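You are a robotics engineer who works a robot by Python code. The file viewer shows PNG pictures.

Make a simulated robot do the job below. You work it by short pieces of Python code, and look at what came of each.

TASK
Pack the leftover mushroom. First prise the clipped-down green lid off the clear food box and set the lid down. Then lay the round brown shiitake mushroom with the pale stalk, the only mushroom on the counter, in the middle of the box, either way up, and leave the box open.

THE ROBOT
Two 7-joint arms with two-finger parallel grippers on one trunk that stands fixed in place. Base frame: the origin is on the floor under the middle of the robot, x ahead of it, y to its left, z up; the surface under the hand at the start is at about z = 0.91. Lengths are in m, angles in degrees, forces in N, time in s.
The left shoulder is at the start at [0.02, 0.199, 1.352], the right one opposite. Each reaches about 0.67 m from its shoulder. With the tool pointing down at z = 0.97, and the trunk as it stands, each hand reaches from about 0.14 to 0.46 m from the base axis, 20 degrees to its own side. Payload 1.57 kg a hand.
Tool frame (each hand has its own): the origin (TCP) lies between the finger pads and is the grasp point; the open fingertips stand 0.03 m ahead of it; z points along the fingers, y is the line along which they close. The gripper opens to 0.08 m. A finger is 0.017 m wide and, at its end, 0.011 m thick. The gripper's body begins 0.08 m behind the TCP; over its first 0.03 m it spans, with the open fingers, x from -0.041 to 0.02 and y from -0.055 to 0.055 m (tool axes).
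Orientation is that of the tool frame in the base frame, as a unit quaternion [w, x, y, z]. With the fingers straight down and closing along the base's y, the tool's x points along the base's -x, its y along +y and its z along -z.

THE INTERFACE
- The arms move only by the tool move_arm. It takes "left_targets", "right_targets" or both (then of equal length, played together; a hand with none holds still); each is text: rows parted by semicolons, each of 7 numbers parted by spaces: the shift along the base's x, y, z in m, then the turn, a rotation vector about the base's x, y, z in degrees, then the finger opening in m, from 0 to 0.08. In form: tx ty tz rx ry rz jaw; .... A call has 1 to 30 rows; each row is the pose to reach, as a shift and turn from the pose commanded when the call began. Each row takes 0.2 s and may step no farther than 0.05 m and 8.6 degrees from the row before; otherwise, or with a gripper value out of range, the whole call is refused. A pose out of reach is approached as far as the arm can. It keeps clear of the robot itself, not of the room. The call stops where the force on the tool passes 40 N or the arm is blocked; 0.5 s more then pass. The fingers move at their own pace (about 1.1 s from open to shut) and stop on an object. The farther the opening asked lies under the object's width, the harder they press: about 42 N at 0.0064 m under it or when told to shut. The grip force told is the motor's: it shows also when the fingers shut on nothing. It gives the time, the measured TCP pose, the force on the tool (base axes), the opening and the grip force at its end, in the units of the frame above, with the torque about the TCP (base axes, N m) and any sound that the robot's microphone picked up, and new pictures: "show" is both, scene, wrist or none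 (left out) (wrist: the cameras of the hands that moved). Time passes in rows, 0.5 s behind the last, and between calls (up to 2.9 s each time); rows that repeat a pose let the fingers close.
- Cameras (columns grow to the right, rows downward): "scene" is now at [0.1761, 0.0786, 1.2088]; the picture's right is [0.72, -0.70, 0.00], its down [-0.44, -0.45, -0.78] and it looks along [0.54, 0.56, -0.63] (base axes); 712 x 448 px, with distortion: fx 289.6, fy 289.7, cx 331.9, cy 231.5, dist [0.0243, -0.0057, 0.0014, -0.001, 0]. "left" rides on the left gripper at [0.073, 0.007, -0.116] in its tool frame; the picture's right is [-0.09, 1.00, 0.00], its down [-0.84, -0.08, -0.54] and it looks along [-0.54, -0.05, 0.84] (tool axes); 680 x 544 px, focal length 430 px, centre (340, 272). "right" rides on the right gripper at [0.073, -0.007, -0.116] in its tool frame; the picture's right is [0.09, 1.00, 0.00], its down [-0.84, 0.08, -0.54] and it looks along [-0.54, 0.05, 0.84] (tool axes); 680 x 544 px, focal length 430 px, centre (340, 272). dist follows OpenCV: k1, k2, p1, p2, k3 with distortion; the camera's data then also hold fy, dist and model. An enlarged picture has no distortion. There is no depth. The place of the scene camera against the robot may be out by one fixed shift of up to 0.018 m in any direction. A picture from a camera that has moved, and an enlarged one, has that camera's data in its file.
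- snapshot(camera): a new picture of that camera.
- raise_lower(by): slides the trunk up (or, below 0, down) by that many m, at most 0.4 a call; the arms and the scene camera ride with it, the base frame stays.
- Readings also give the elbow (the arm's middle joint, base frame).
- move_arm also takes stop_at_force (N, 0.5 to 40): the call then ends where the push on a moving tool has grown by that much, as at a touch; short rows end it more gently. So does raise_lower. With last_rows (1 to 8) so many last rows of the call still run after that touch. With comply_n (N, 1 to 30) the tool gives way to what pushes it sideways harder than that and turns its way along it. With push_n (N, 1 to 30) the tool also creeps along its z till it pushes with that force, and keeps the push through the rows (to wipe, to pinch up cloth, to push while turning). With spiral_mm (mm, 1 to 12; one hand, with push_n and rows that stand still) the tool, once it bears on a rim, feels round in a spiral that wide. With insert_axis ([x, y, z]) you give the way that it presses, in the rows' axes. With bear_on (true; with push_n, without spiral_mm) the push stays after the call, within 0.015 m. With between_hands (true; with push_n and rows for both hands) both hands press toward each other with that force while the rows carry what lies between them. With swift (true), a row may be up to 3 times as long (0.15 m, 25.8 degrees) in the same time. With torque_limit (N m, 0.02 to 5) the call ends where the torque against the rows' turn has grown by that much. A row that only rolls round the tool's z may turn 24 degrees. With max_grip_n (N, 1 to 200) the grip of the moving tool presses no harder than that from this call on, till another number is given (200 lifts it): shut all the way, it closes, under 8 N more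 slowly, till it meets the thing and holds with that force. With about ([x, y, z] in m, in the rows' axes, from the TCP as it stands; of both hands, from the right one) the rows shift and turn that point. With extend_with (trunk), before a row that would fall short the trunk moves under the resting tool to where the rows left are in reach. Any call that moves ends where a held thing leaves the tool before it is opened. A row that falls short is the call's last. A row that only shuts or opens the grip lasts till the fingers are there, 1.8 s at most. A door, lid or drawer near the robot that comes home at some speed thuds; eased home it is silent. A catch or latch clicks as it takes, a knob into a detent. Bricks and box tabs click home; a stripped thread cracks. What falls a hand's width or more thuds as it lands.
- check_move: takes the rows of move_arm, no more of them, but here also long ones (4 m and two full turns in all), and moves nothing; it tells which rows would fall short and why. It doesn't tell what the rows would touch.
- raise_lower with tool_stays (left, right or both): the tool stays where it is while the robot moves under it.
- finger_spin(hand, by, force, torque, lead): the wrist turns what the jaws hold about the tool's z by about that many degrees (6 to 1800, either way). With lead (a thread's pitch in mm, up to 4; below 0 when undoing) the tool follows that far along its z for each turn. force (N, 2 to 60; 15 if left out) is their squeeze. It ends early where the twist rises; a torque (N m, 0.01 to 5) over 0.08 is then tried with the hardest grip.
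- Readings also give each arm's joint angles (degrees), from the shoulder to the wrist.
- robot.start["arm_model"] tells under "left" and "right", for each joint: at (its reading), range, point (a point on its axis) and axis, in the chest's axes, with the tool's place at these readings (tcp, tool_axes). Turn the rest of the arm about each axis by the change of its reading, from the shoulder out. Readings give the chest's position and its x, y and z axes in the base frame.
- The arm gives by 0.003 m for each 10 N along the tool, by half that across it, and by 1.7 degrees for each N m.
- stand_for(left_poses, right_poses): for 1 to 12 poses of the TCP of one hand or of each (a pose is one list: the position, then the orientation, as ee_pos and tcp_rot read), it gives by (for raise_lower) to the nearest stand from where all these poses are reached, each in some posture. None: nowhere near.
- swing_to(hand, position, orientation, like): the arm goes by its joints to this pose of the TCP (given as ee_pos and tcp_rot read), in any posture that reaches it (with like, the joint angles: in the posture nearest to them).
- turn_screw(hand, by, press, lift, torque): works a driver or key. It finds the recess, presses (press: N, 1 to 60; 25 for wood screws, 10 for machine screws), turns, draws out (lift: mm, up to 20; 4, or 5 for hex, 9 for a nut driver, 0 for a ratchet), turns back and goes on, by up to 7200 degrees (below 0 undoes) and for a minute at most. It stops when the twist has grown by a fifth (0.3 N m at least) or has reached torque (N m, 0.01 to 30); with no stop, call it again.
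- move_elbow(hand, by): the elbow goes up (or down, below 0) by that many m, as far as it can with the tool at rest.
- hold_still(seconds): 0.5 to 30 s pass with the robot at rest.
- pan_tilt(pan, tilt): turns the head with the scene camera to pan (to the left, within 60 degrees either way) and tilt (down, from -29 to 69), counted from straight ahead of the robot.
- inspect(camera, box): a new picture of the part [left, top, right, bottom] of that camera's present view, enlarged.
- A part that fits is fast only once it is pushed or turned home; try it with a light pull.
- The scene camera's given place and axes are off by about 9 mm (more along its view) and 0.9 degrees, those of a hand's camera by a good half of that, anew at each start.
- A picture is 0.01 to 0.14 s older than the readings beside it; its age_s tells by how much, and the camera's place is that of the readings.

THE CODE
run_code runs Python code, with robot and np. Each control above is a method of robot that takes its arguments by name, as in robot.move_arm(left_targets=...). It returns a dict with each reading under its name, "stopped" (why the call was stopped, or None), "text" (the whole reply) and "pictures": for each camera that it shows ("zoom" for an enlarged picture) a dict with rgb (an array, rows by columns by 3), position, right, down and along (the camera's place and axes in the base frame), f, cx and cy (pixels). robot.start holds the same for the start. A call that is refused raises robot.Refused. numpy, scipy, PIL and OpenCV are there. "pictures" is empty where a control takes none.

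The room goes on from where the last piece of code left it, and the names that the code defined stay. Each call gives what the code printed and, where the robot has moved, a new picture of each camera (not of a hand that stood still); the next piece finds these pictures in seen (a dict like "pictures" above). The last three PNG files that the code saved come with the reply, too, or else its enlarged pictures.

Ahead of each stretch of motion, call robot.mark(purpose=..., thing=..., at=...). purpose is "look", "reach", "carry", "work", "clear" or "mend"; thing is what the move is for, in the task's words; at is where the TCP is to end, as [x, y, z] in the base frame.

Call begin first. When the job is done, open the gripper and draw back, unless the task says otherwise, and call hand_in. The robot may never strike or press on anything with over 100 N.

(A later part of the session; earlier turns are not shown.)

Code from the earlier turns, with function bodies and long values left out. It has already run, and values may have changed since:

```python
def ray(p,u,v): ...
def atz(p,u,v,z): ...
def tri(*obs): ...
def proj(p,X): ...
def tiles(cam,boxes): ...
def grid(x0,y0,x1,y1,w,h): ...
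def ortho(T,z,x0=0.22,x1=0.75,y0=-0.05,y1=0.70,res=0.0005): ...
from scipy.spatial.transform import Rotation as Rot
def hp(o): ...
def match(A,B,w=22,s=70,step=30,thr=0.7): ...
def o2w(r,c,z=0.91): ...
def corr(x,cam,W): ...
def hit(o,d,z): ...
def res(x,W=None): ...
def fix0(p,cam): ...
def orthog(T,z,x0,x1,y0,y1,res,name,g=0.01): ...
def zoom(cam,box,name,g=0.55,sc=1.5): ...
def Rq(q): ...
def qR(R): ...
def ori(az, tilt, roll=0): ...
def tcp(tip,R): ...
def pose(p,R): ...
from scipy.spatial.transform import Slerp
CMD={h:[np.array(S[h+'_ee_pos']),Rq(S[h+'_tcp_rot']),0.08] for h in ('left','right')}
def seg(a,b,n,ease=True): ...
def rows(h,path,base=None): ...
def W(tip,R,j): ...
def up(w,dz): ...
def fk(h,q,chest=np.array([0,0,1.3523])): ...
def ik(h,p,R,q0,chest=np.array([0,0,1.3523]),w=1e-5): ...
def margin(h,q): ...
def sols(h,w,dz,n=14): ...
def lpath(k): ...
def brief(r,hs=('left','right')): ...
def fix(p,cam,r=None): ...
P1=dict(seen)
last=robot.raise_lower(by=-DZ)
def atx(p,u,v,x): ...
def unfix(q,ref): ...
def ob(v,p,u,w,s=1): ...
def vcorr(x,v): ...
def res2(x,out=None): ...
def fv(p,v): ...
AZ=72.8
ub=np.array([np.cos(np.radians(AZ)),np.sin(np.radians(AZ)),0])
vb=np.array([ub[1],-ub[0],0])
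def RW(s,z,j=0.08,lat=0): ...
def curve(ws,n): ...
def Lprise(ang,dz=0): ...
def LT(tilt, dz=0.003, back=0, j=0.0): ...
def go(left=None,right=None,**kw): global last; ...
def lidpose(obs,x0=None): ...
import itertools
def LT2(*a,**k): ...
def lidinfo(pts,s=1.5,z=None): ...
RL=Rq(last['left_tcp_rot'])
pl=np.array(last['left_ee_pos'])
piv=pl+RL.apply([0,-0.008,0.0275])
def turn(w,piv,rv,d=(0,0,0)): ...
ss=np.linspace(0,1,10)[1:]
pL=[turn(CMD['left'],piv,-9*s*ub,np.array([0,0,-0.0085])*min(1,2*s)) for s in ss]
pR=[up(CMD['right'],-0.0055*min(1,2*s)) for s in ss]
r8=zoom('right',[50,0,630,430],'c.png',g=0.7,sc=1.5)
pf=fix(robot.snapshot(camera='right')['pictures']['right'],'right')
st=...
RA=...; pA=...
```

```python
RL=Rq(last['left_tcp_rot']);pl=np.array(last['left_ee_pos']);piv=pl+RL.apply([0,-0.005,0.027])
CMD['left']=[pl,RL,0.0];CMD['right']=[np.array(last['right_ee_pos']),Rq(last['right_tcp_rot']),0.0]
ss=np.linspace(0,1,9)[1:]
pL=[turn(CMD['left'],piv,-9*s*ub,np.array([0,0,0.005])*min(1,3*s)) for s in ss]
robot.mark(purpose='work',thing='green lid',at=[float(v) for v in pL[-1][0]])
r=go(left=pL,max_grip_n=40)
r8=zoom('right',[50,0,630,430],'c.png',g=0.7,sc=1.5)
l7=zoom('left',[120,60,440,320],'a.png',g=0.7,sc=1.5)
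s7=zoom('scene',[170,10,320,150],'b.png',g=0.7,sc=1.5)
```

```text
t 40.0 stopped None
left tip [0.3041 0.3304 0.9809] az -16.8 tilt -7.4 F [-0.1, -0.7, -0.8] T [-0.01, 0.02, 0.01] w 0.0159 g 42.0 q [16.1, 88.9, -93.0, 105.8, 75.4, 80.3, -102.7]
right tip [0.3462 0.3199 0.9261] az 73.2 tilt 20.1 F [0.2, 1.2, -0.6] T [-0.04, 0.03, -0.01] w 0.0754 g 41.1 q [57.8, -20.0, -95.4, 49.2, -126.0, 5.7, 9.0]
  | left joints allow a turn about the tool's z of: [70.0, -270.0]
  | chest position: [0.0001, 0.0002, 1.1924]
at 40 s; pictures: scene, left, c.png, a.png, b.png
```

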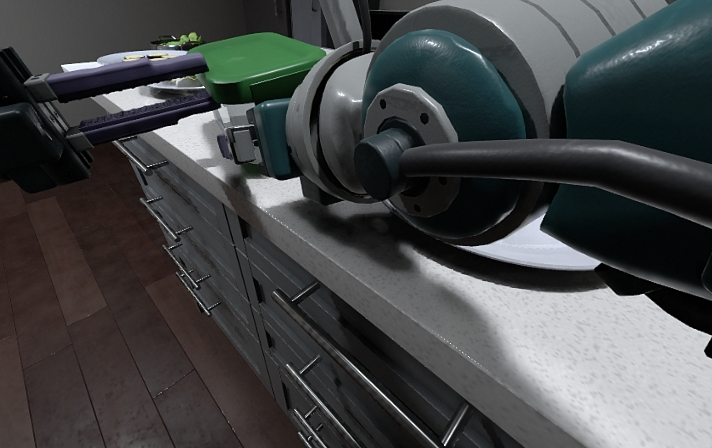

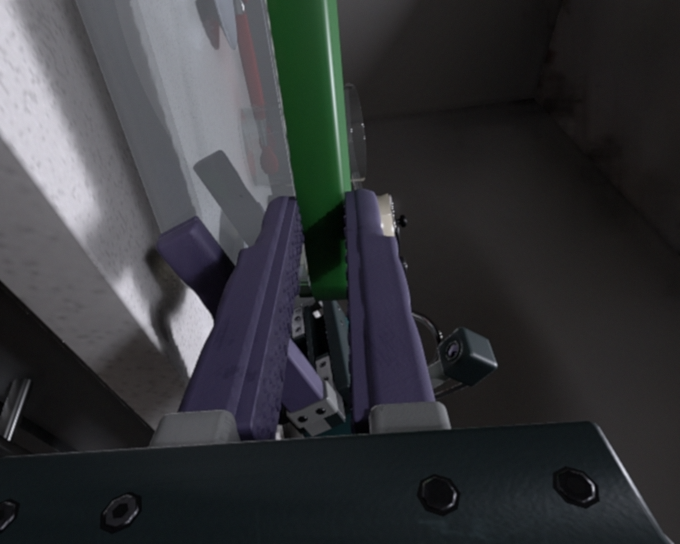

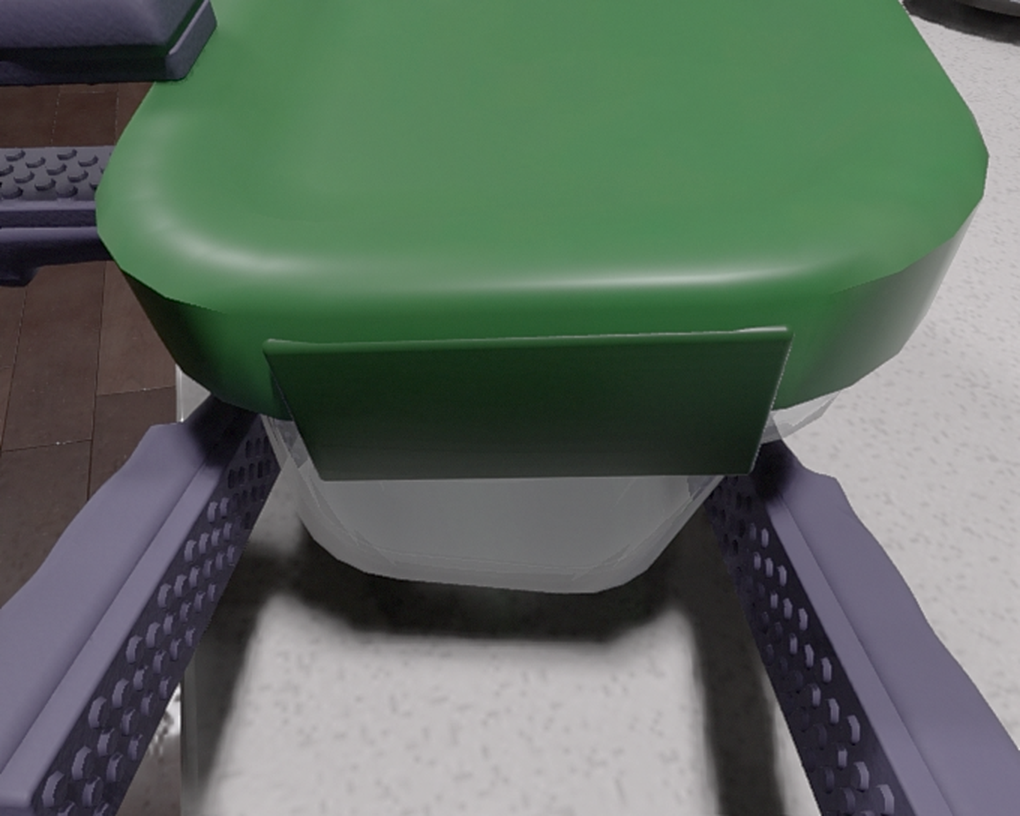

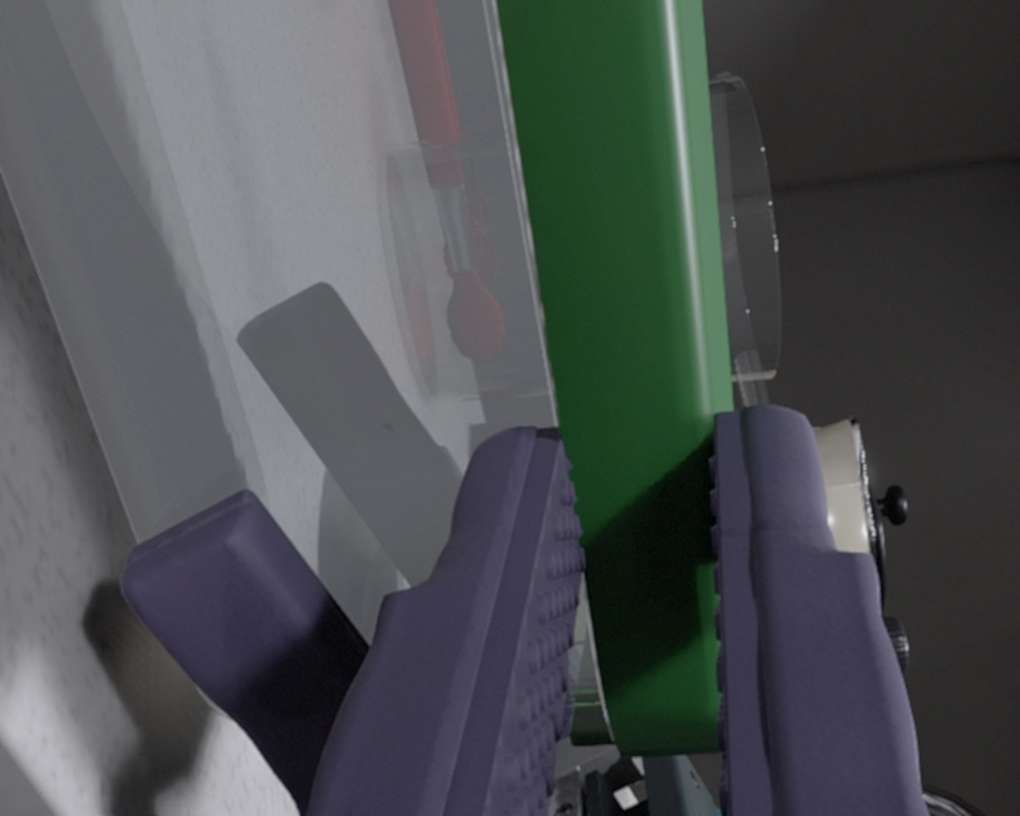

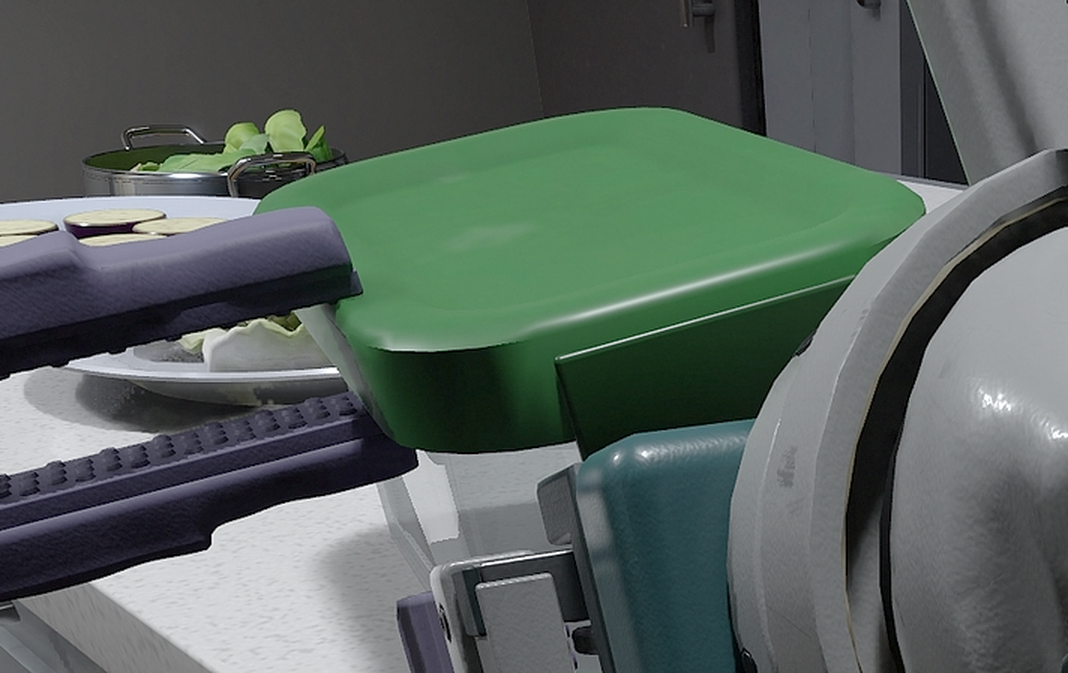

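```python
lidinfo([(322,479),(750,473),(268,343),(787,331)])
w0=CMD['left'];piv=piv+[0,0,0.005]
pL=[turn(w0,piv,-1.0*ub,-0.002*vb+[0,0,-0.0005]),turn(w0,piv,-2*ub,-0.005*vb+[0,0,-0.0005]),turn(w0,piv,-2*ub,-0.007*vb+[0,0,0.0]),turn(w0,piv,-2*ub,-0.008*vb+[0,0,0.003])]
pL+=seg(pL[-1],turn(w0,piv,4*ub,-0.007*vb+[0,0,0.035]),7,ease=False)
robot.mark(purpose='work',thing='green lid',at=[float(v) for v in pL[-1][0]])
r=go(left=pL,stop_at_force=8)
l7=zoom('left',[60,0,440,320],'a.png',g=0.7,sc=1.5)
s7=zoom('scene',[160,0,340,170],'b.png',g=0.7,sc=1.5)
r8=zoom('right',[0,0,680,544],'c.png',g=0.7,sc=1.5)
```

```text
[0.3298 0.2684 0.9783] [-17.289   -8.6989  -1.1527] 1.846220672530765
 finger in lid frame [-0.0429  0.0516  0.0009]
 finger in lid frame [-0.0425  0.0512  0.0192]
 lid in right tool [ 0.0305 -0.0009 -0.0387]
t 42.6 stopped None
left tip [0.2986 0.3315 1.0159] az -17.2 tilt -3.5 F [0.9, -1.2, -0.3] T [0.0, 0.04, -0.02] w 0.0159 g 41.7 q [16.0, 101.4, -91.3, 117.6, 75.9, 74.9, -101.7]
right tip [0.3461 0.3201 0.9261] az 73.2 tilt 20.1 F [0.4, 0.1, -1.3] T [-0.04, 0.04, -0.02] w 0.0754 g 41.9 q [57.9, -20.0, -95.5, 49.2, -126.0, 5.6, 9.0]
  | left joints allow a turn about the tool's z of: [70.0, -270.0]
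  | chest position: [-0.0, 0.0003, 1.1924]
at 43 s; pictures: scene, left, a.png, b.png, c.png
```

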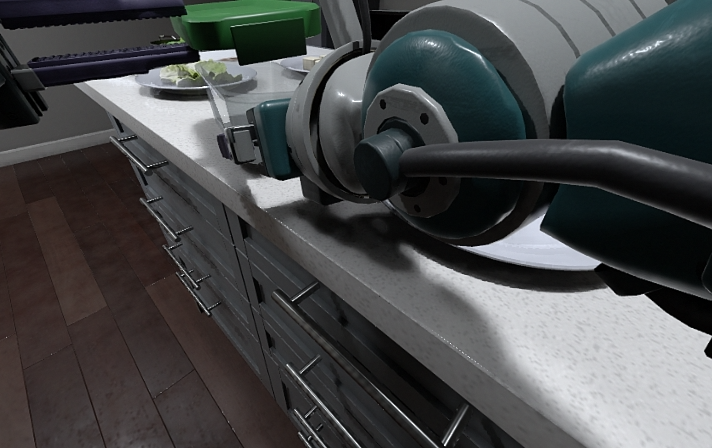

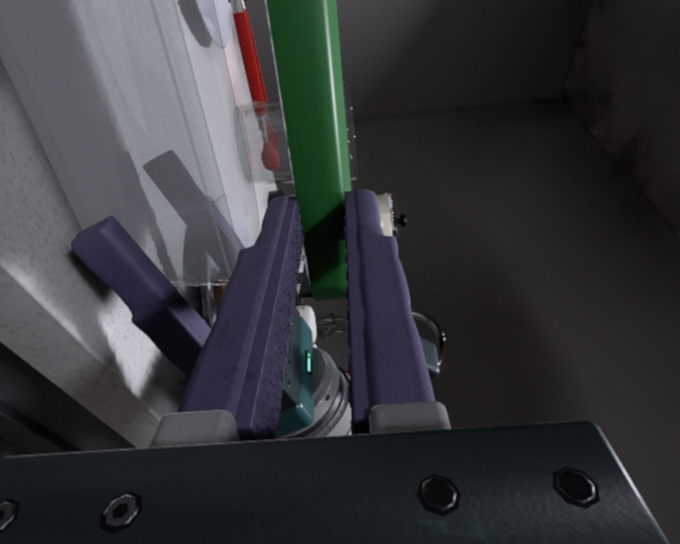

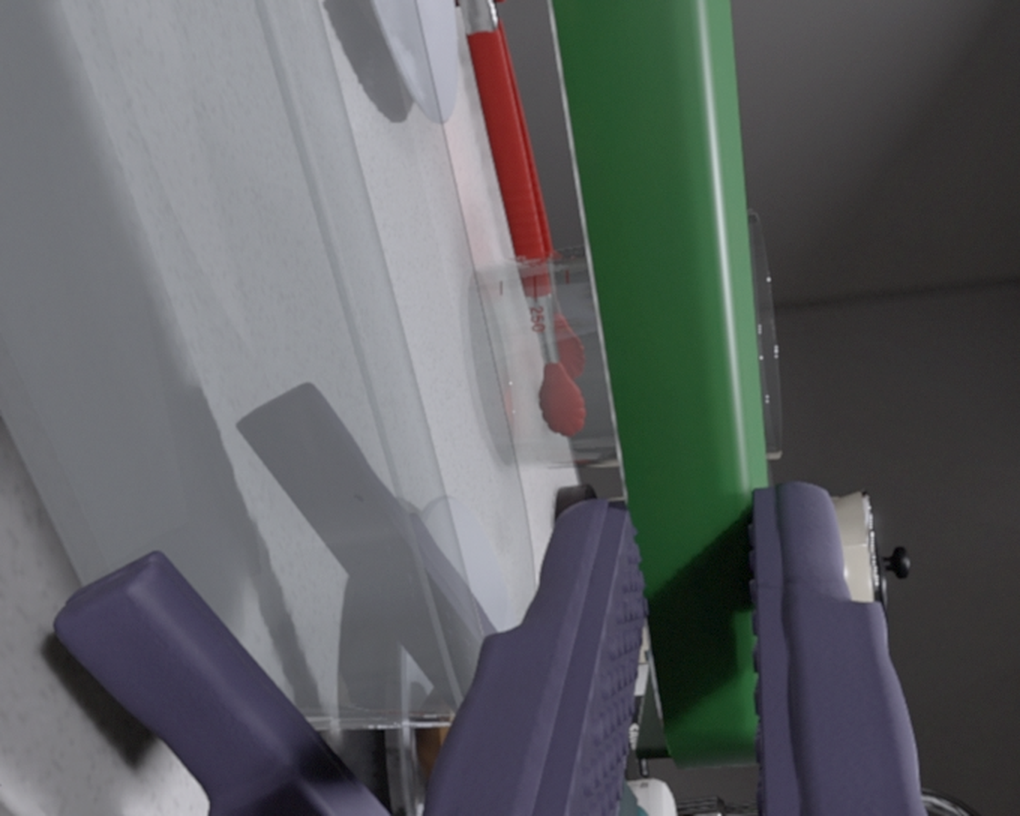

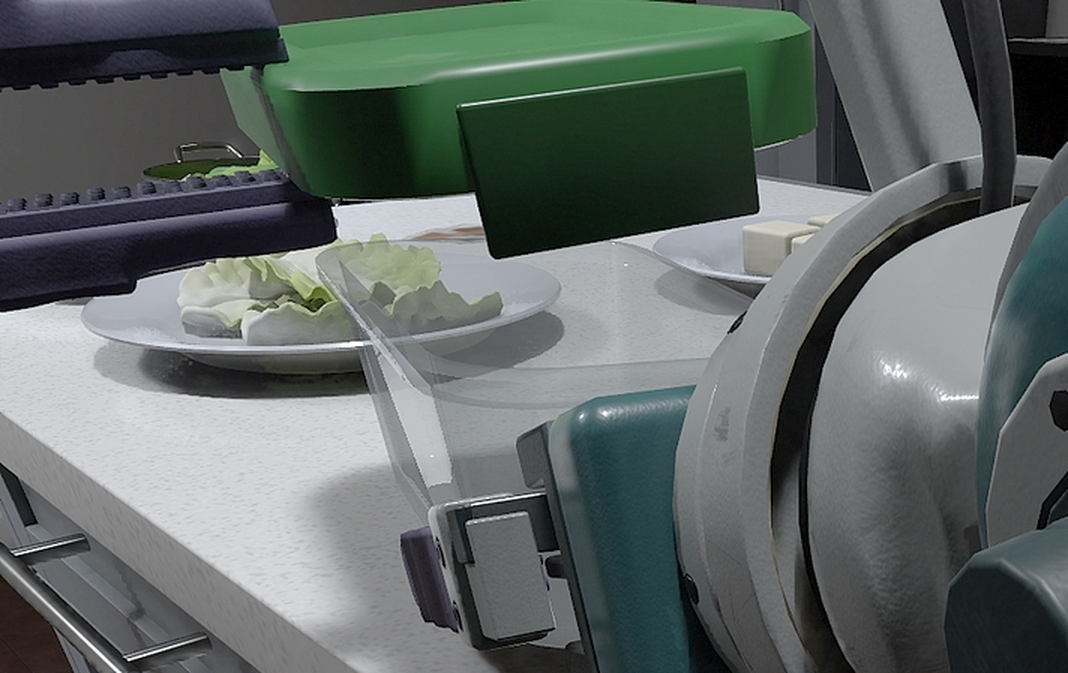

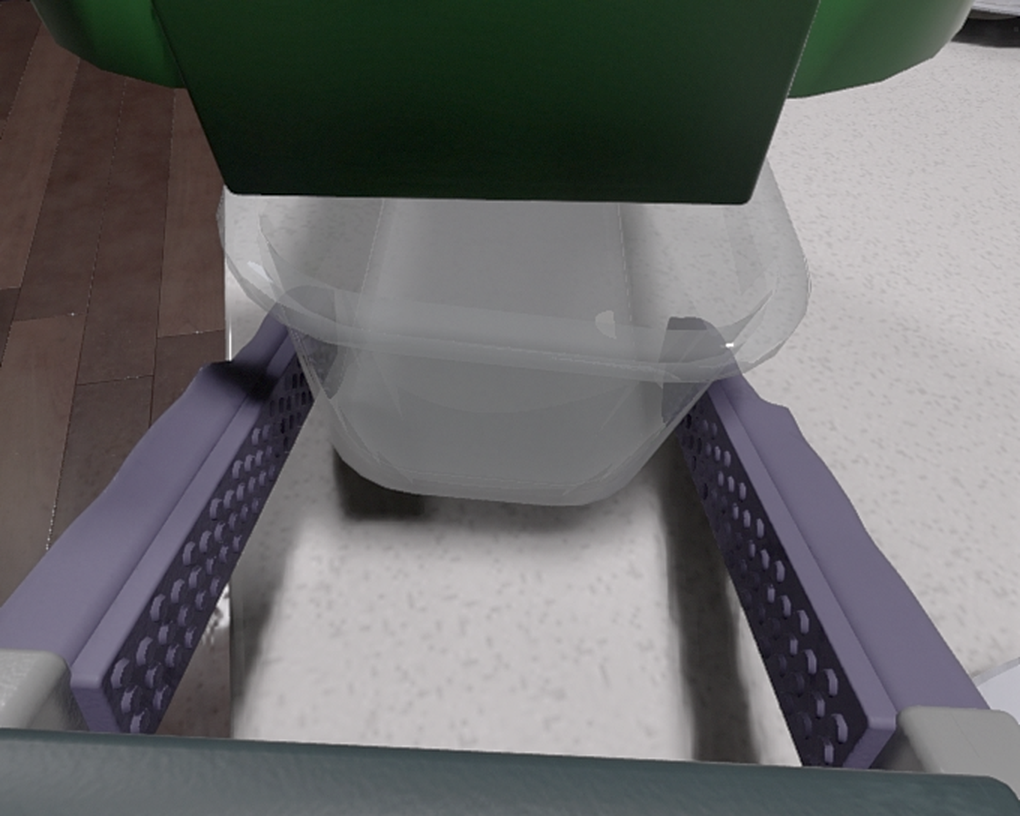

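```python
S7=fix(s7,'scene');R8=fix(r8,'right')
p,R,e=lidpose([(S7,'nb',492/1.5,257/1.5),(S7,'fb',759/1.5,213/1.5),(S7,'nt',460/1.5,107/1.5),(S7,'ft',744/1.5,71/1.5),(R8,'nb',230/1.5,192/1.5),(R8,'fb',750/1.5,203/1.5)],[0.325,0.27,1.01,0,0,-0.3])
print(p,R.as_euler('ZYX',degrees=True),e)
RL=Rq(last['left_tcp_rot']);pl=np.array(last['left_ee_pos'])
lid_p=RL.inv().apply(p-pl);lid_R=RL.inv()*R
Et=lid_p+lid_R.apply([-0.049,0.051,0]);print('edge in tool',Et,lid_R.as_matrix().round(3))
def rrect(a,b,r,n=8):
    P=[]
    for k,(sx,sy) in enumerate([(1,1),(-1,1),(-1,-1),(1,-1)]):
        for t in np.linspace(0,90,n)+90*k: P.append([sx*(a-r)+r*np.cos(np.radians(t)),sy*(b-r)+r*np.sin(np.radians(t)),0])
    P=np.array(P);Q=[]
    for a_,b_ in zip(P,np.roll(P,-1,0)): Q+=list(np.linspace(a_,b_,max(1,int(np.linalg.norm(a_-b_)/0.005)),endpoint=False))
    return np.array(Q)
lidpts=np.vstack([rrect(0.049,0.086,0.029)+[0,0.087,0],[[x,y,-0.0094] for x in (-0.025,0.025) for y in (0,0.174)]])
lid_t=lid_p+lid_R.apply(lidpts)
def boxpts(x,y,z): return np.array(list(itertools.product(*[np.linspace(*v,5) for v in (x,y,z)])))
hand_t=np.vstack([boxpts((-0.026,0.02),(-0.055,0.055),(-0.12,-0.08)),boxpts((-0.042,-0.02),(-0.015,0.015),(-0.135,-0.08)),boxpts((-0.04,0.04),(-0.04,0.04),(-0.2,-0.125)),boxpts((-0.0085,0.0085),(-0.025,0.025),(-0.08,0.0))])
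cam_t=boxpts((0.05,0.105),(-0.016,0.03),(-0.145,-0.10))
Rset=W([0.3485,0.298,0.9192],ori(AZ,21),0.0)
bc=np.array([0.3485,0.298,0])+0.033*ub
rim=bc+Rot.from_euler('z',AZ-90,degrees=True).apply(rrect(0.046,0.083,0.026));rim=np.vstack([rim+[0,0,z] for z in (0.975,0.965)])
Rs=ori(-25,28,-90);dr=np.array([np.cos(np.radians(-25)),np.sin(np.radians(-25)),0])
def WE(E,R=Rs,j=0.0): return [np.array(E)-R.apply(Et),R,j]
Ef=np.array([0.452,0.436,0.9215]);E1=Ef+0.010*dr;w=WE(E1);E1[2]+=0.9094-(w[0]+Rs.apply(lid_t))[:,2].min();print(E1)
pL=curve([CMD['left'],WE([0.35,0.375,1.022],ori(-20,6,-90)),WE([0.44,0.426,1.012],ori(-24,21,-90)),WE(E1+[0,0,0.025]),WE(E1+[0,0,0.001])],18)
from scipy.spatial.distance import cdist
for w in pL:
    A=w[0]+w[1].apply(lid_t);H=w[0]+w[1].apply(hand_t);C=w[0]+w[1].apply(cam_t)
    print(w[0],'lid-rim %.3f lidz %.3f hand-rim %.3f handz %.3f camz %.3f camy %.3f'%(cdist(A,rim).min(),A[:,2].min(),cdist(H,rim).min(),H[:,2].min(),C[:,2].min(),C[:,1].max()))
CMD['right']=[np.array(last['right_ee_pos'])-[0,0,0.0005],Rq(last['right_tcp_rot']),0.0]
pR=curve([CMD['right'],W([0.348,0.303,0.923],ori(AZ,20.6),0.0),Rset],8);pR=pR+[pR[-1]]*10
print(robot.check_move(left_targets=rows('left',pL+[WE(Ef)]),right_targets=rows('right',pR+[pR[-1]]))['text'])
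Rr1=fv(P1['right'],'R1')
print('lettuce',[atz(S7,u/1.5,v/1.5,z) for u,v in [(378,236),(250,305),(495,293)] for z in (0.94,0.95)])
```

```text
[0.3232 0.2688 1.0106] [-16.2236  -4.2122   8.1198] 4.739554850372689
edge in tool [-0.0031 -0.0012  0.0217] [[ 0.017  0.99  -0.14 ]
 [ 0.012  0.14   0.99 ]
 [ 1.    -0.019 -0.01 ]]
[0.4611 0.4318 0.9584]
[0.2755 0.3455 1.0163] lid-rim 0.027 lidz 1.001 hand-rim 0.040 handz 0.956 camz 0.994 camy 0.489
[0.2831 0.3514 1.0184] lid-rim 0.030 lidz 1.002 hand-rim 0.037 handz 0.960 camz 0.999 camy 0.495
[0.2922 0.3583 1.0206] lid-rim 0.035 lidz 1.003 hand-rim 0.033 handz 0.966 camz 1.005 camy 0.503
[0.3026 0.366  1.0227] lid-rim 0.032 lidz 1.003 hand-rim 0.029 handz 0.970 camz 1.010 camy 0.512
[0.3141 0.3741 1.0245] lid-rim 0.028 lidz 1.002 hand-rim 0.027 handz 0.974 camz 1.015 camy 0.521
[0.3266 0.3825 1.0254] lid-rim 0.025 lidz 1.000 hand-rim 0.026 handz 0.978 camz 1.019 camy 0.531
[0.3402 0.3912 1.0254] lid-rim 0.023 lidz 0.996 hand-rim 0.027 handz 0.981 camz 1.023 camy 0.540
[0.3549 0.4006 1.0252] lid-rim 0.025 lidz 0.992 hand-rim 0.026 handz 0.985 camz 1.027 camy 0.551
[0.3703 0.4103 1.0248] lid-rim 0.028 lidz 0.988 hand-rim 0.026 handz 0.988 camz 1.030 camy 0.561
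[0.3857 0.4194 1.0241] lid-rim 0.023 lidz 0.983 hand-rim 0.025 handz 0.991 camz 1.034 camy 0.571
[0.4003 0.4273 1.0232] lid-rim 0.018 lidz 0.979 hand-rim 0.029 handz 0.994 camz 1.037 camy 0.580
[0.4136 0.4334 1.022 ] lid-rim 0.018 lidz 0.974 hand-rim 0.034 handz 0.996 camz 1.040 camy 0.586
[0.4251 0.4375 1.0204] lid-rim 0.021 lidz 0.969 hand-rim 0.039 handz 0.997 camz 1.042 camy 0.591
[0.437  0.4405 1.0116] lid-rim 0.028 lidz 0.956 hand-rim 0.043 handz 0.989 camz 1.038 camy 0.594
[0.4447 0.4422 0.9993] lid-rim 0.030 lidz 0.940 hand-rim 0.045 handz 0.977 camz 1.030 camy 0.595
[0.4455 0.4424 0.9888] lid-rim 0.031 lidz 0.929 hand-rim 0.044 handz 0.967 camz 1.022 camy 0.595
[0.4455 0.4424 0.979 ] lid-rim 0.031 lidz 0.919 hand-rim 0.035 handz 0.957 camz 1.012 camy 0.595
[0.4455 0.4424 0.9706] lid-rim 0.034 lidz 0.910 hand-rim 0.029 handz 0.949 camz 1.003 camy 0.595
every row is in reach
lettuce [array([0.4664, 0.6769, 0.94  ]), array([0.4374, 0.6141, 0.95  ]), array([0.3627, 0.5714, 0.94  ]), array([0.3445, 0.5196, 0.95  ]), array([0.4404, 0.5298, 0.94  ]), array([0.4141, 0.4823, 0.95  ])]
at 43 s; pictures: scene
```

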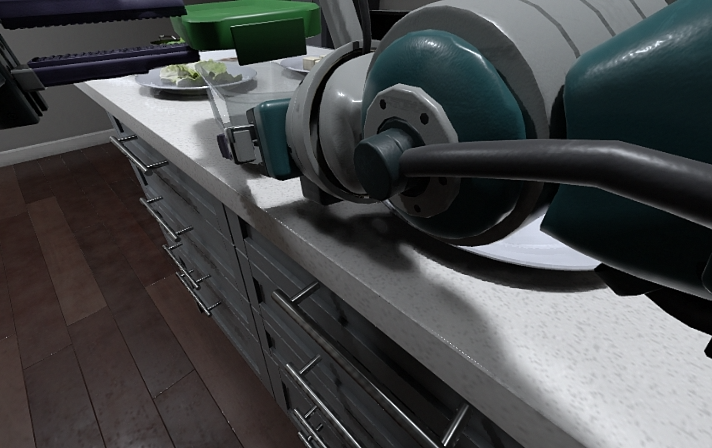

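```python
lid_R=Rot.from_matrix(np.array([[0,1,0],[0,0,1],[1,0,0.]]))*Rot.from_euler('y',-1,degrees=True)
Et=np.array([0,-0.0095,0.0233]);lid_p=Et-lid_R.apply([-0.049,0.051,0]);lid_t=lid_p+lid_R.apply(lidpts)
E1=Ef+0.010*dr;w=WE(E1);E1[2]+=0.9094-(w[0]+Rs.apply(lid_t))[:,2].min();print(E1)
pL=curve([CMD['left'],WE([0.35,0.375,1.020],ori(-20,6,-90)),WE([0.44,0.426,1.012],ori(-24,21,-90)),WE(E1+[0,0,0.025]),WE(E1+[0,0,0.001])],18)
print(min(cdist(w[0]+w[1].apply(lid_t),rim).min() for w in pL),min(cdist(w[0]+w[1].apply(hand_t),rim).min() for w in pL+[WE(Ef)]))
c=robot.check_move(left_targets=rows('left',pL+[WE(Ef)]),right_targets=rows('right',pR+[pR[-1]]))['text'];print(c)
if c.startswith('every'):
    robot.mark(purpose='carry',thing='green lid',at=[float(v) for v in WE(Ef)[0]])
    r=go(left=pL,right=pR)
    r8=zoom('right',[300,0,680,300],'c.png',g=0.7,sc=1.5)
    s7=zoom('scene',[160,0,380,170],'b.png',g=0.7,sc=1.5)
```

```text
[0.4611 0.4318 0.9539]
0.02375997847956431 0.019228378508216782
every row is in reach
t 46.5 stopped None
left tip [0.4706 0.428  0.9592] az -25.0 tilt 28.2 F [-0.5, 0.5, -0.2] T [0.02, 0.02, -0.01] w 0.0159 g 42.0 q [33.3, 72.2, -41.7, 58.6, -36.0, 43.6, 10.4]
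right tip [0.3486 0.2979 0.9216] az 72.7 tilt 20.7 F [0.5, -0.4, 2.4] T [0.14, -0.12, 0.01] w 0.0754 g 41.8 q [54.2, -13.6, -89.5, 57.5, -132.3, 10.4, 7.9]
  | left joints allow a turn about the tool's z of: [190.0, -170.0]
  | right joints allow a turn about the tool's z of: [70.0, -220.0]
  | chest position: [-0.0002, 0.0005, 1.1939]
at 47 s; pictures: scene, right, left, c.png, b.png
```

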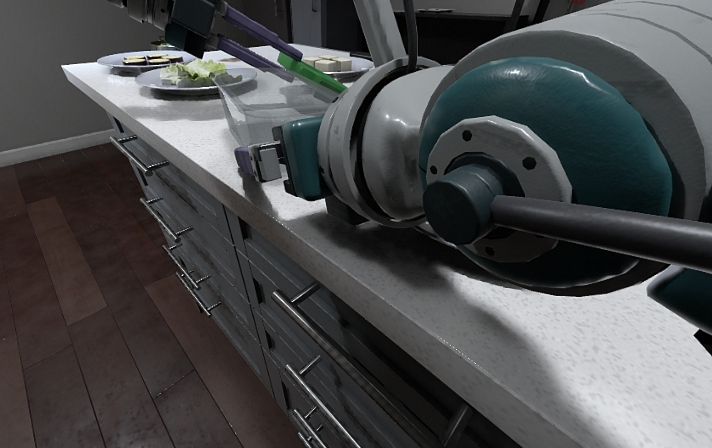

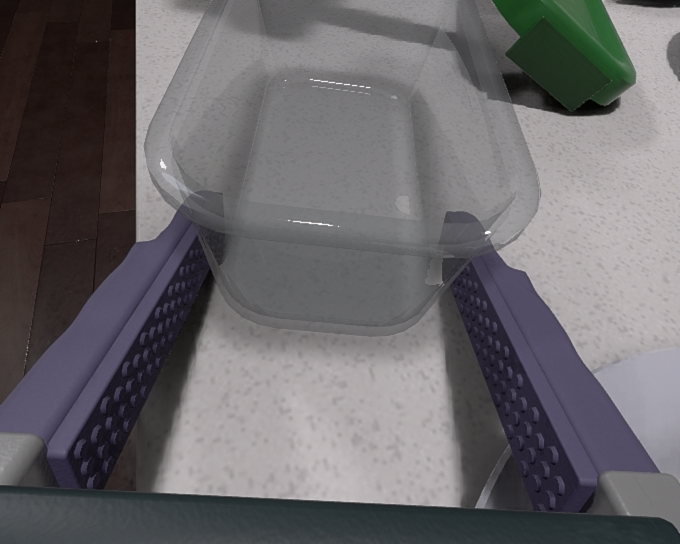

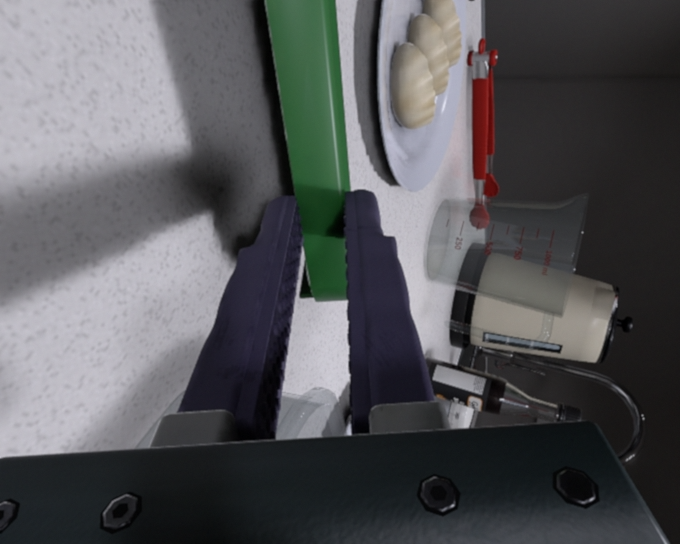

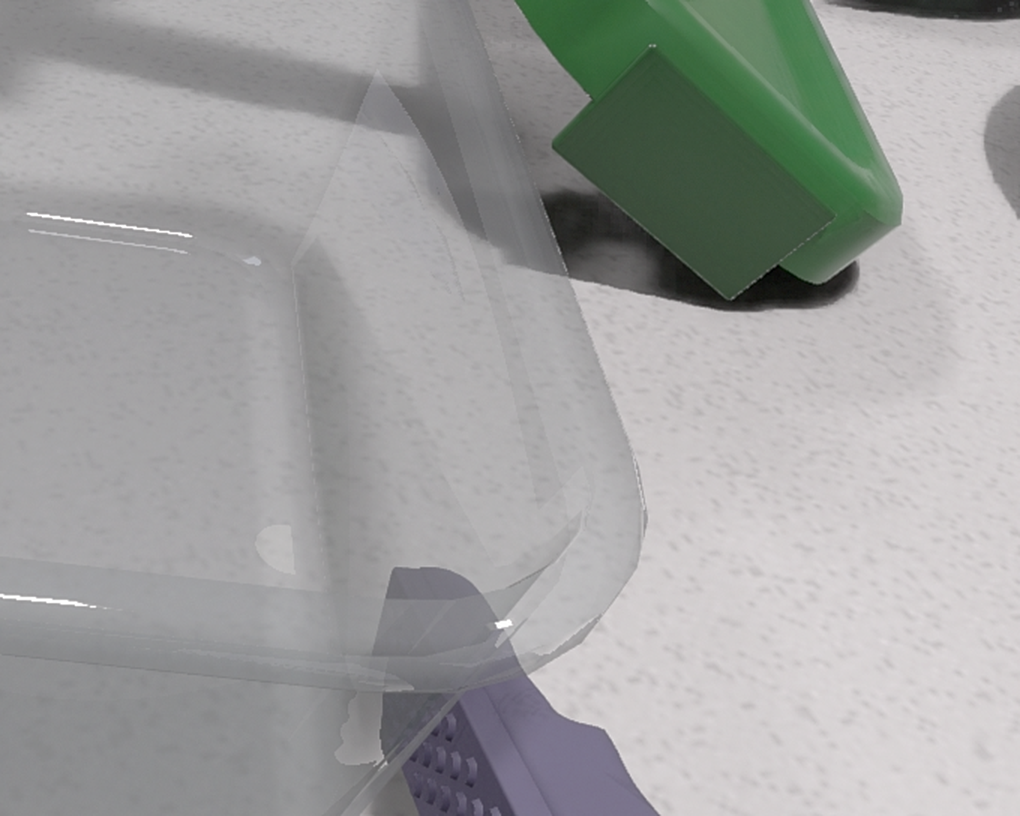

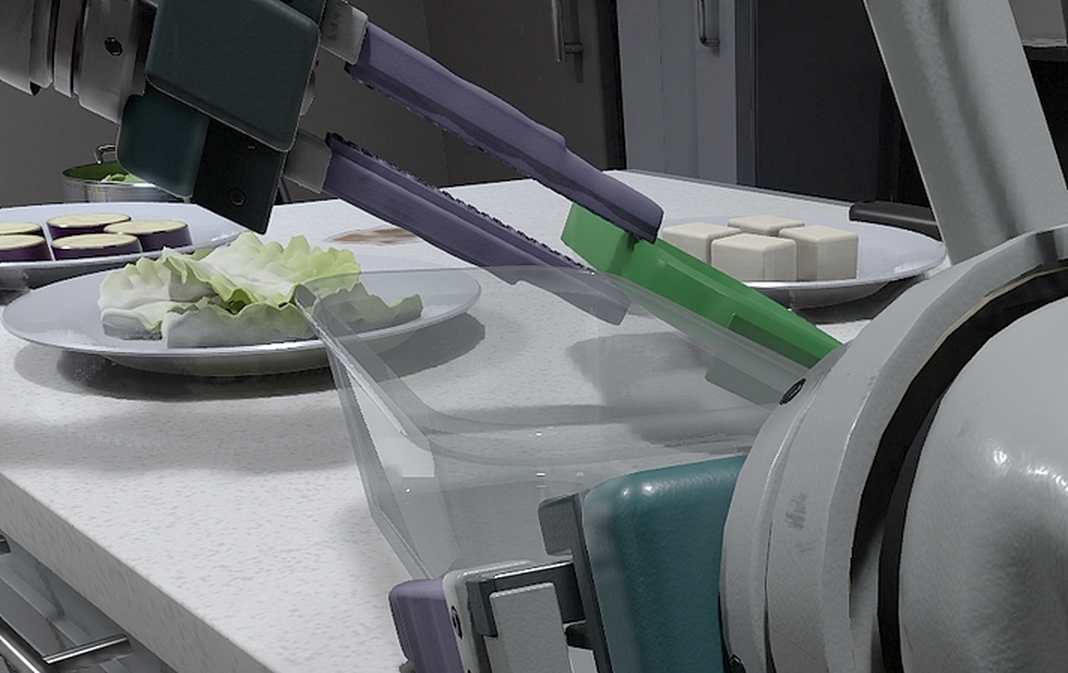

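```python
far=E1+0.098*np.cos(np.radians(27))*dr;far[2]=0.9094
pL=[WE(E1+[0,0,-0.0015])]
Et=np.array([0,-0.0127,0.0233])
pL.append([pL[0][0]+0.001*dr,Rs,0.023])
for a in (23,20.5,18,15,12,9.5,7.7):
    pL.append(WE(far-(0.098*np.cos(np.radians(a))-0.001)*dr+[0,0,0.098*np.sin(np.radians(a))],Rs,0.023))
print(np.array([w[0] for w in pL]))
c=robot.check_move(left_targets=rows('left',pL))['text'];print(c)
robot.mark(purpose='carry',thing='green lid',at=[float(v) for v in pL[-1][0]])
r=go(left=pL)
r8=zoom('right',[300,0,680,300],'c.png',g=0.7,sc=1.5)
s7=zoom('scene',[160,0,380,170],'b.png',g=0.7,sc=1.5)
```

```text
[[0.4465 0.4386 0.9717]
 [0.4474 0.4382 0.9717]
 [0.4461 0.4387 0.9698]
 [0.4447 0.4394 0.9659]
 [0.4434 0.44   0.9618]
 [0.4421 0.4406 0.9569]
 [0.441  0.4411 0.9519]
 [0.4403 0.4415 0.9477]
 [0.4398 0.4417 0.9447]]
every row is in reach
t 48.9 stopped None
left tip [0.4636 0.4302 0.9307] az -24.9 tilt 28.1 F [-0.7, -0.3, 1.8] T [0.01, -0.02, -0.01] w 0.0224 g 0.1 q [29.8, 68.5, -39.9, 53.3, -33.0, 45.0, 3.3]
right tip [0.3485 0.2979 0.9215] az 72.8 tilt 20.9 F [-1.1, -0.1, 3.1] T [0.06, -0.13, 0.01] w 0.0754 g 41.2 q [54.2, -13.6, -89.5, 57.5, -132.3, 10.5, 7.9]
  | left joints allow a turn about the tool's z of: [180.0, -180.0]
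  | chest position: [-0.0002, 0.0006, 1.1939]
at 49 s; pictures: scene, left, c.png, b.png
```

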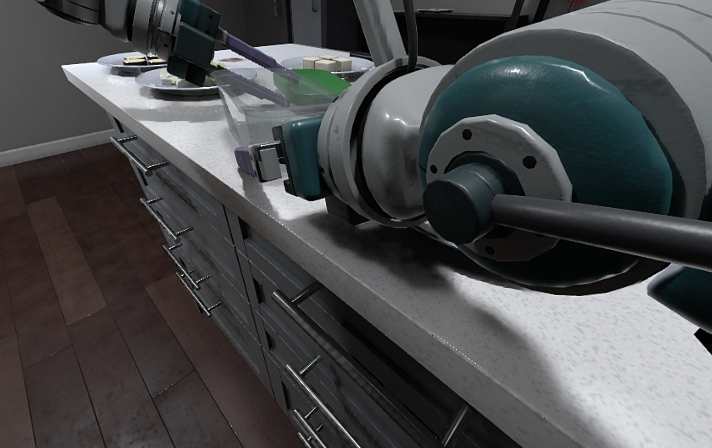

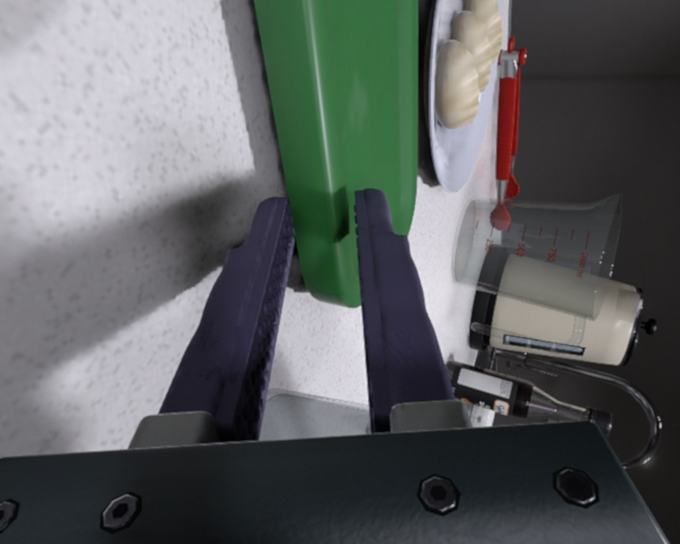

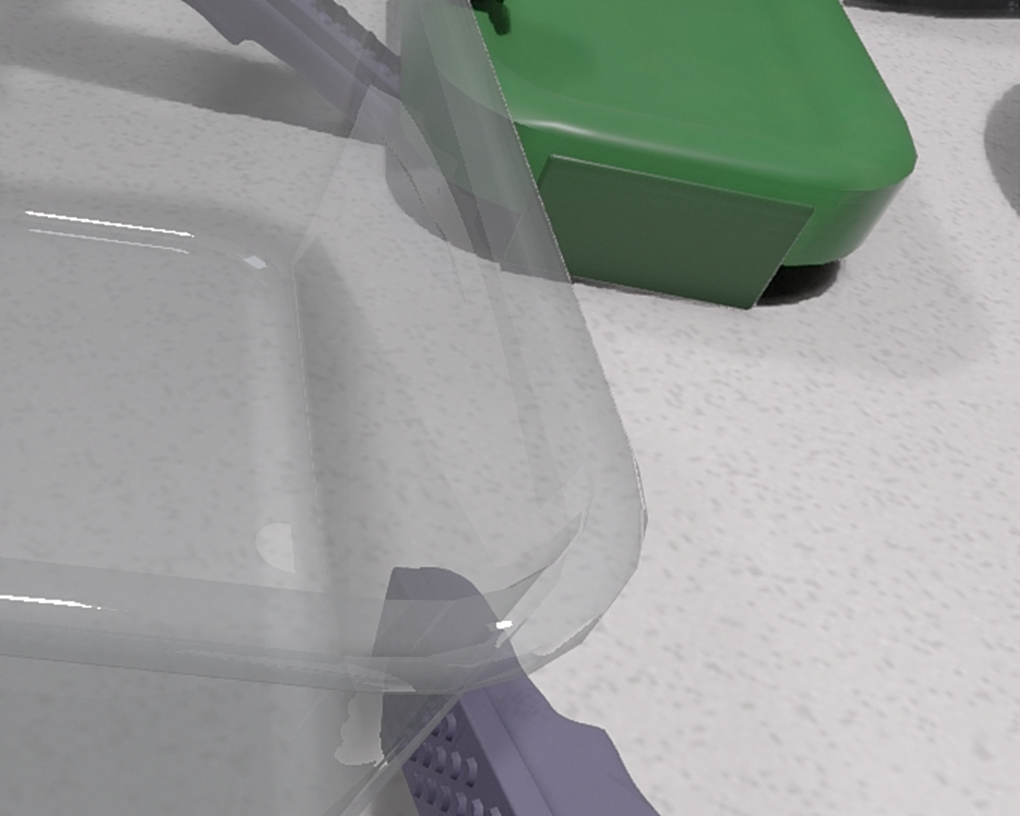

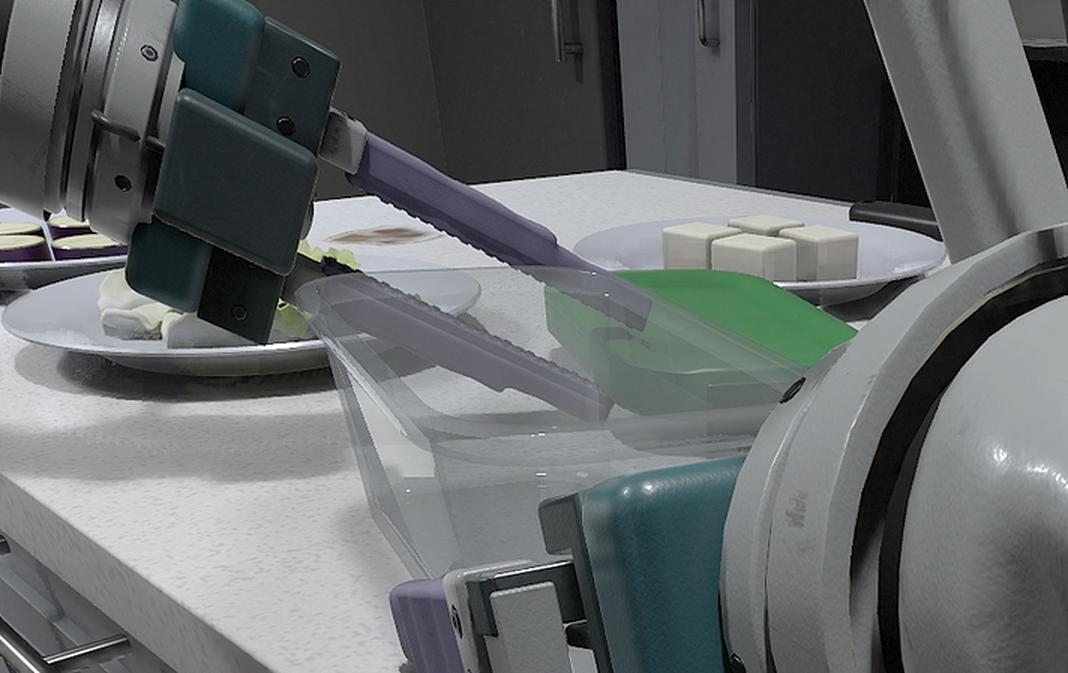

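```python
wl=CMD['left'];wr=CMD['right']
def sh_(w,d,j=None): return [w[0]+np.array(d),w[1],w[2] if j is None else j]
cL=curve([wl,sh_(wl,-0.014*dr+[0,0,0.001]),sh_(wl,-0.026*dr+[0,0,0.02]),sh_(wl,-0.032*dr+[0,0,0.06],0.03)],11)
cR=[sh_(wr,[0,0,0.001],0.08)]*3+curve([sh_(wr,[0,0,0.001],0.08),sh_(wr,-0.028*ub+[0,0,0.002],0.08),sh_(wr,-0.06*ub+[0,0,0.025],0.08)],8)
print(robot.check_move(left_targets=rows('left',cL),right_targets=rows('right',cR))['text'])
mush=np.array([0.406,0.161])
Rpark=W([0.35,-0.03,1.06],ori(55,35),0.08)
rR=curve([cR[-1],W([0.325,0.15,1.01],ori(68,25),0.08),Rpark],10)
for caz,baz in ((119,163),(-61,-17)):
    Rm=ori(caz,90);Rb=ori(baz,90)
    hov=W([*mush,0.985],Rm,0.06)
    sl=Slerp([0,1],Rot.concatenate([Rs,Rm]))
    rL=curve([cL[-1],W([0.43,0.38,1.03],sl(0.3),0.04),W([0.41,0.23,1.02],sl(0.85),0.06),hov],14)
    ex=[W([*mush,0.917],Rm,0.06),W([*mush,1.0],Rm,0.06),W([*bc[:2],1.0],Rb,0.06),W([*bc[:2],0.917],Rb,0.06),W([*bc[:2],1.03],Rb,0.06)]
    print(caz,robot.check_move(left_targets=rows('left',cL+rL+ex),right_targets=rows('right',cR+rR+[rR[-1]]*9))['text'])
```

```text
every row is in reach
119 left hand would fall short: row 28, 29, 30 (row 28: joint 6, 7 at its end (1 is at the shoulder); short by 0.124 m and 33.0 degrees; another posture of the arm reaches the last pose; with extend_with the robot looks for a place from which the rows are in reach)
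-61 every row is in reach
at 49 s; pictures: scene
```

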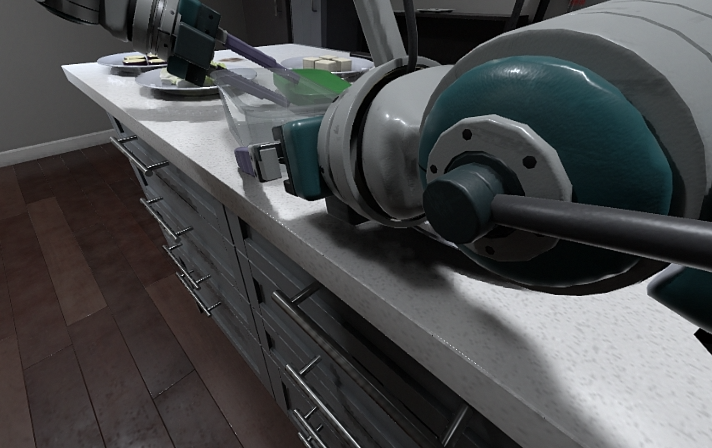

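```python
print(min(cdist(w[0]+w[1].apply(hand_t),rim).min() for w in cL))
robot.mark(purpose='clear',thing='green lid and clear food box',at=[float(v) for v in cL[-1][0]])
r=go(left=cL,right=cR)
```

```text
0.021329056008760436
t 51.5 stopped None
left tip [0.436  0.4432 0.99  ] az -24.9 tilt 28.4 F [-0.2, -0.3, 0.2] T [0.03, -0.01, 0.03] w 0.0283 g 0.1 q [20.2, 84.4, -35.4, 67.6, -23.7, 43.0, 6.9]
right tip [0.3306 0.2395 0.9452] az 72.9 tilt 20.9 F [-0.2, -0.6, 0.3] T [-0.01, 0.01, -0.02] w 0.0798 g 0.1 q [48.5, 3.5, -80.3, 87.2, -145.6, 24.7, 14.4]
  | left joints allow a turn about the tool's z of: [190.0, -170.0]
  | right joints allow a turn about the tool's z of: [120.0, -220.0]
  | chest position: [-0.0005, -0.0009, 1.1932]
at 52 s; pictures: scene, right, left
```

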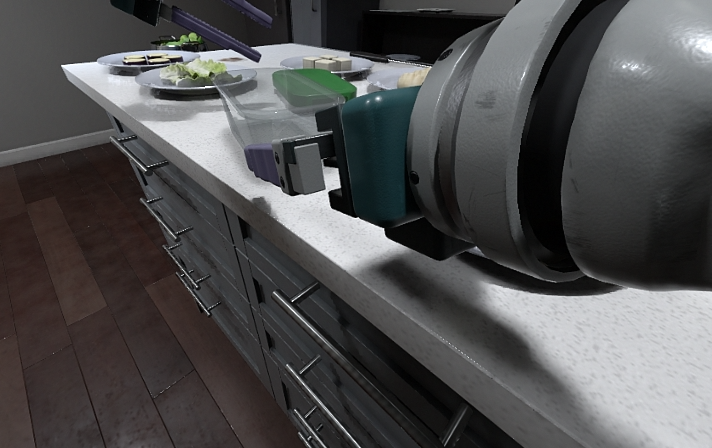

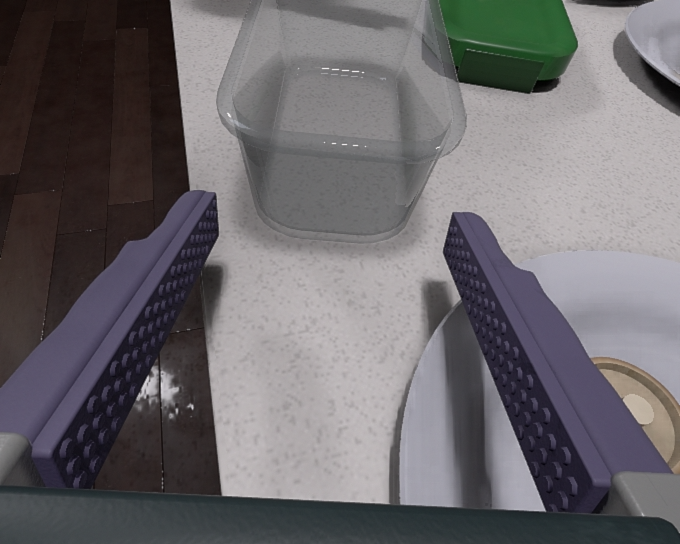

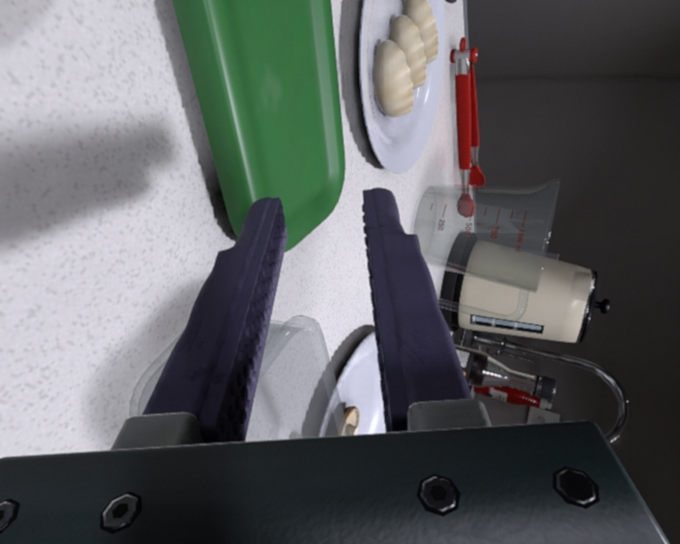

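```python
pf=fix(seen['right'],'right');print('stalk',atz(pf,638,409,0.935),'box near end',atz(pf,290,236,0.9094),atz(pf,370,243,0.9094))
Rm=ori(-58,90);Rb=ori(-17.2,90)
hov=W([*mush,0.965],Rm,0.06)
sl=Slerp([0,1],Rot.concatenate([Rs,Rm]))
n=26
rL=curve([CMD['left'],W([0.435,0.38,1.025],sl(0.27),0.04),W([0.412,0.22,1.015],sl(0.8),0.06),hov],n)
rR=curve([CMD['right'],W([0.325,0.15,1.01],ori(68,25),0.08),Rpark],12);rR=rR+[rR[-1]]*(n-12)
allt=np.vstack([hand_t,cam_t,boxpts((-0.0085,0.0085),(-0.055,0.055),(-0.08,0.03))])
print('step',max(np.degrees((a[1]*b[1].inv()).magnitude()) for a,b in zip(rL,[CMD['left']]+rL)))
hh=min(cdist(a[0]+a[1].apply(allt),b[0]+b[1].apply(allt)).min() for a,b in zip(rL,rR));hr=min(cdist(a[0]+a[1].apply(allt),rim).min() for a in rL);print(hh,hr)
ex=[W([*mush,0.917],Rm,0.06),W([*mush,1.0],Rm,0.06),W([*bc[:2],1.0],Rb,0.06),W([*bc[:2],0.917],Rb,0.06)]
c=robot.check_move(left_targets=rows('left',rL+ex),right_targets=rows('right',rR+[rR[-1]]*4))['text'];print(c)
if c.startswith('every') and hh>0.05 and hr>0.015:
    robot.mark(purpose='reach',thing='shiitake mushroom',at=[float(v) for v in ex[0][0]])
    r=go(left=rL,right=rR)
    l9=zoom('left',[220,100,460,300],'a.png',g=0.8,sc=1.5)
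```

```text
stalk [0.4072 0.1572 0.935 ] box near end [0.32   0.2688 0.9094] [0.355  0.2577 0.9094]
step 6.324973393544186
0.1185924817522494 0.011027006235959622
every row is in reach
at 52 s; pictures: scene
```

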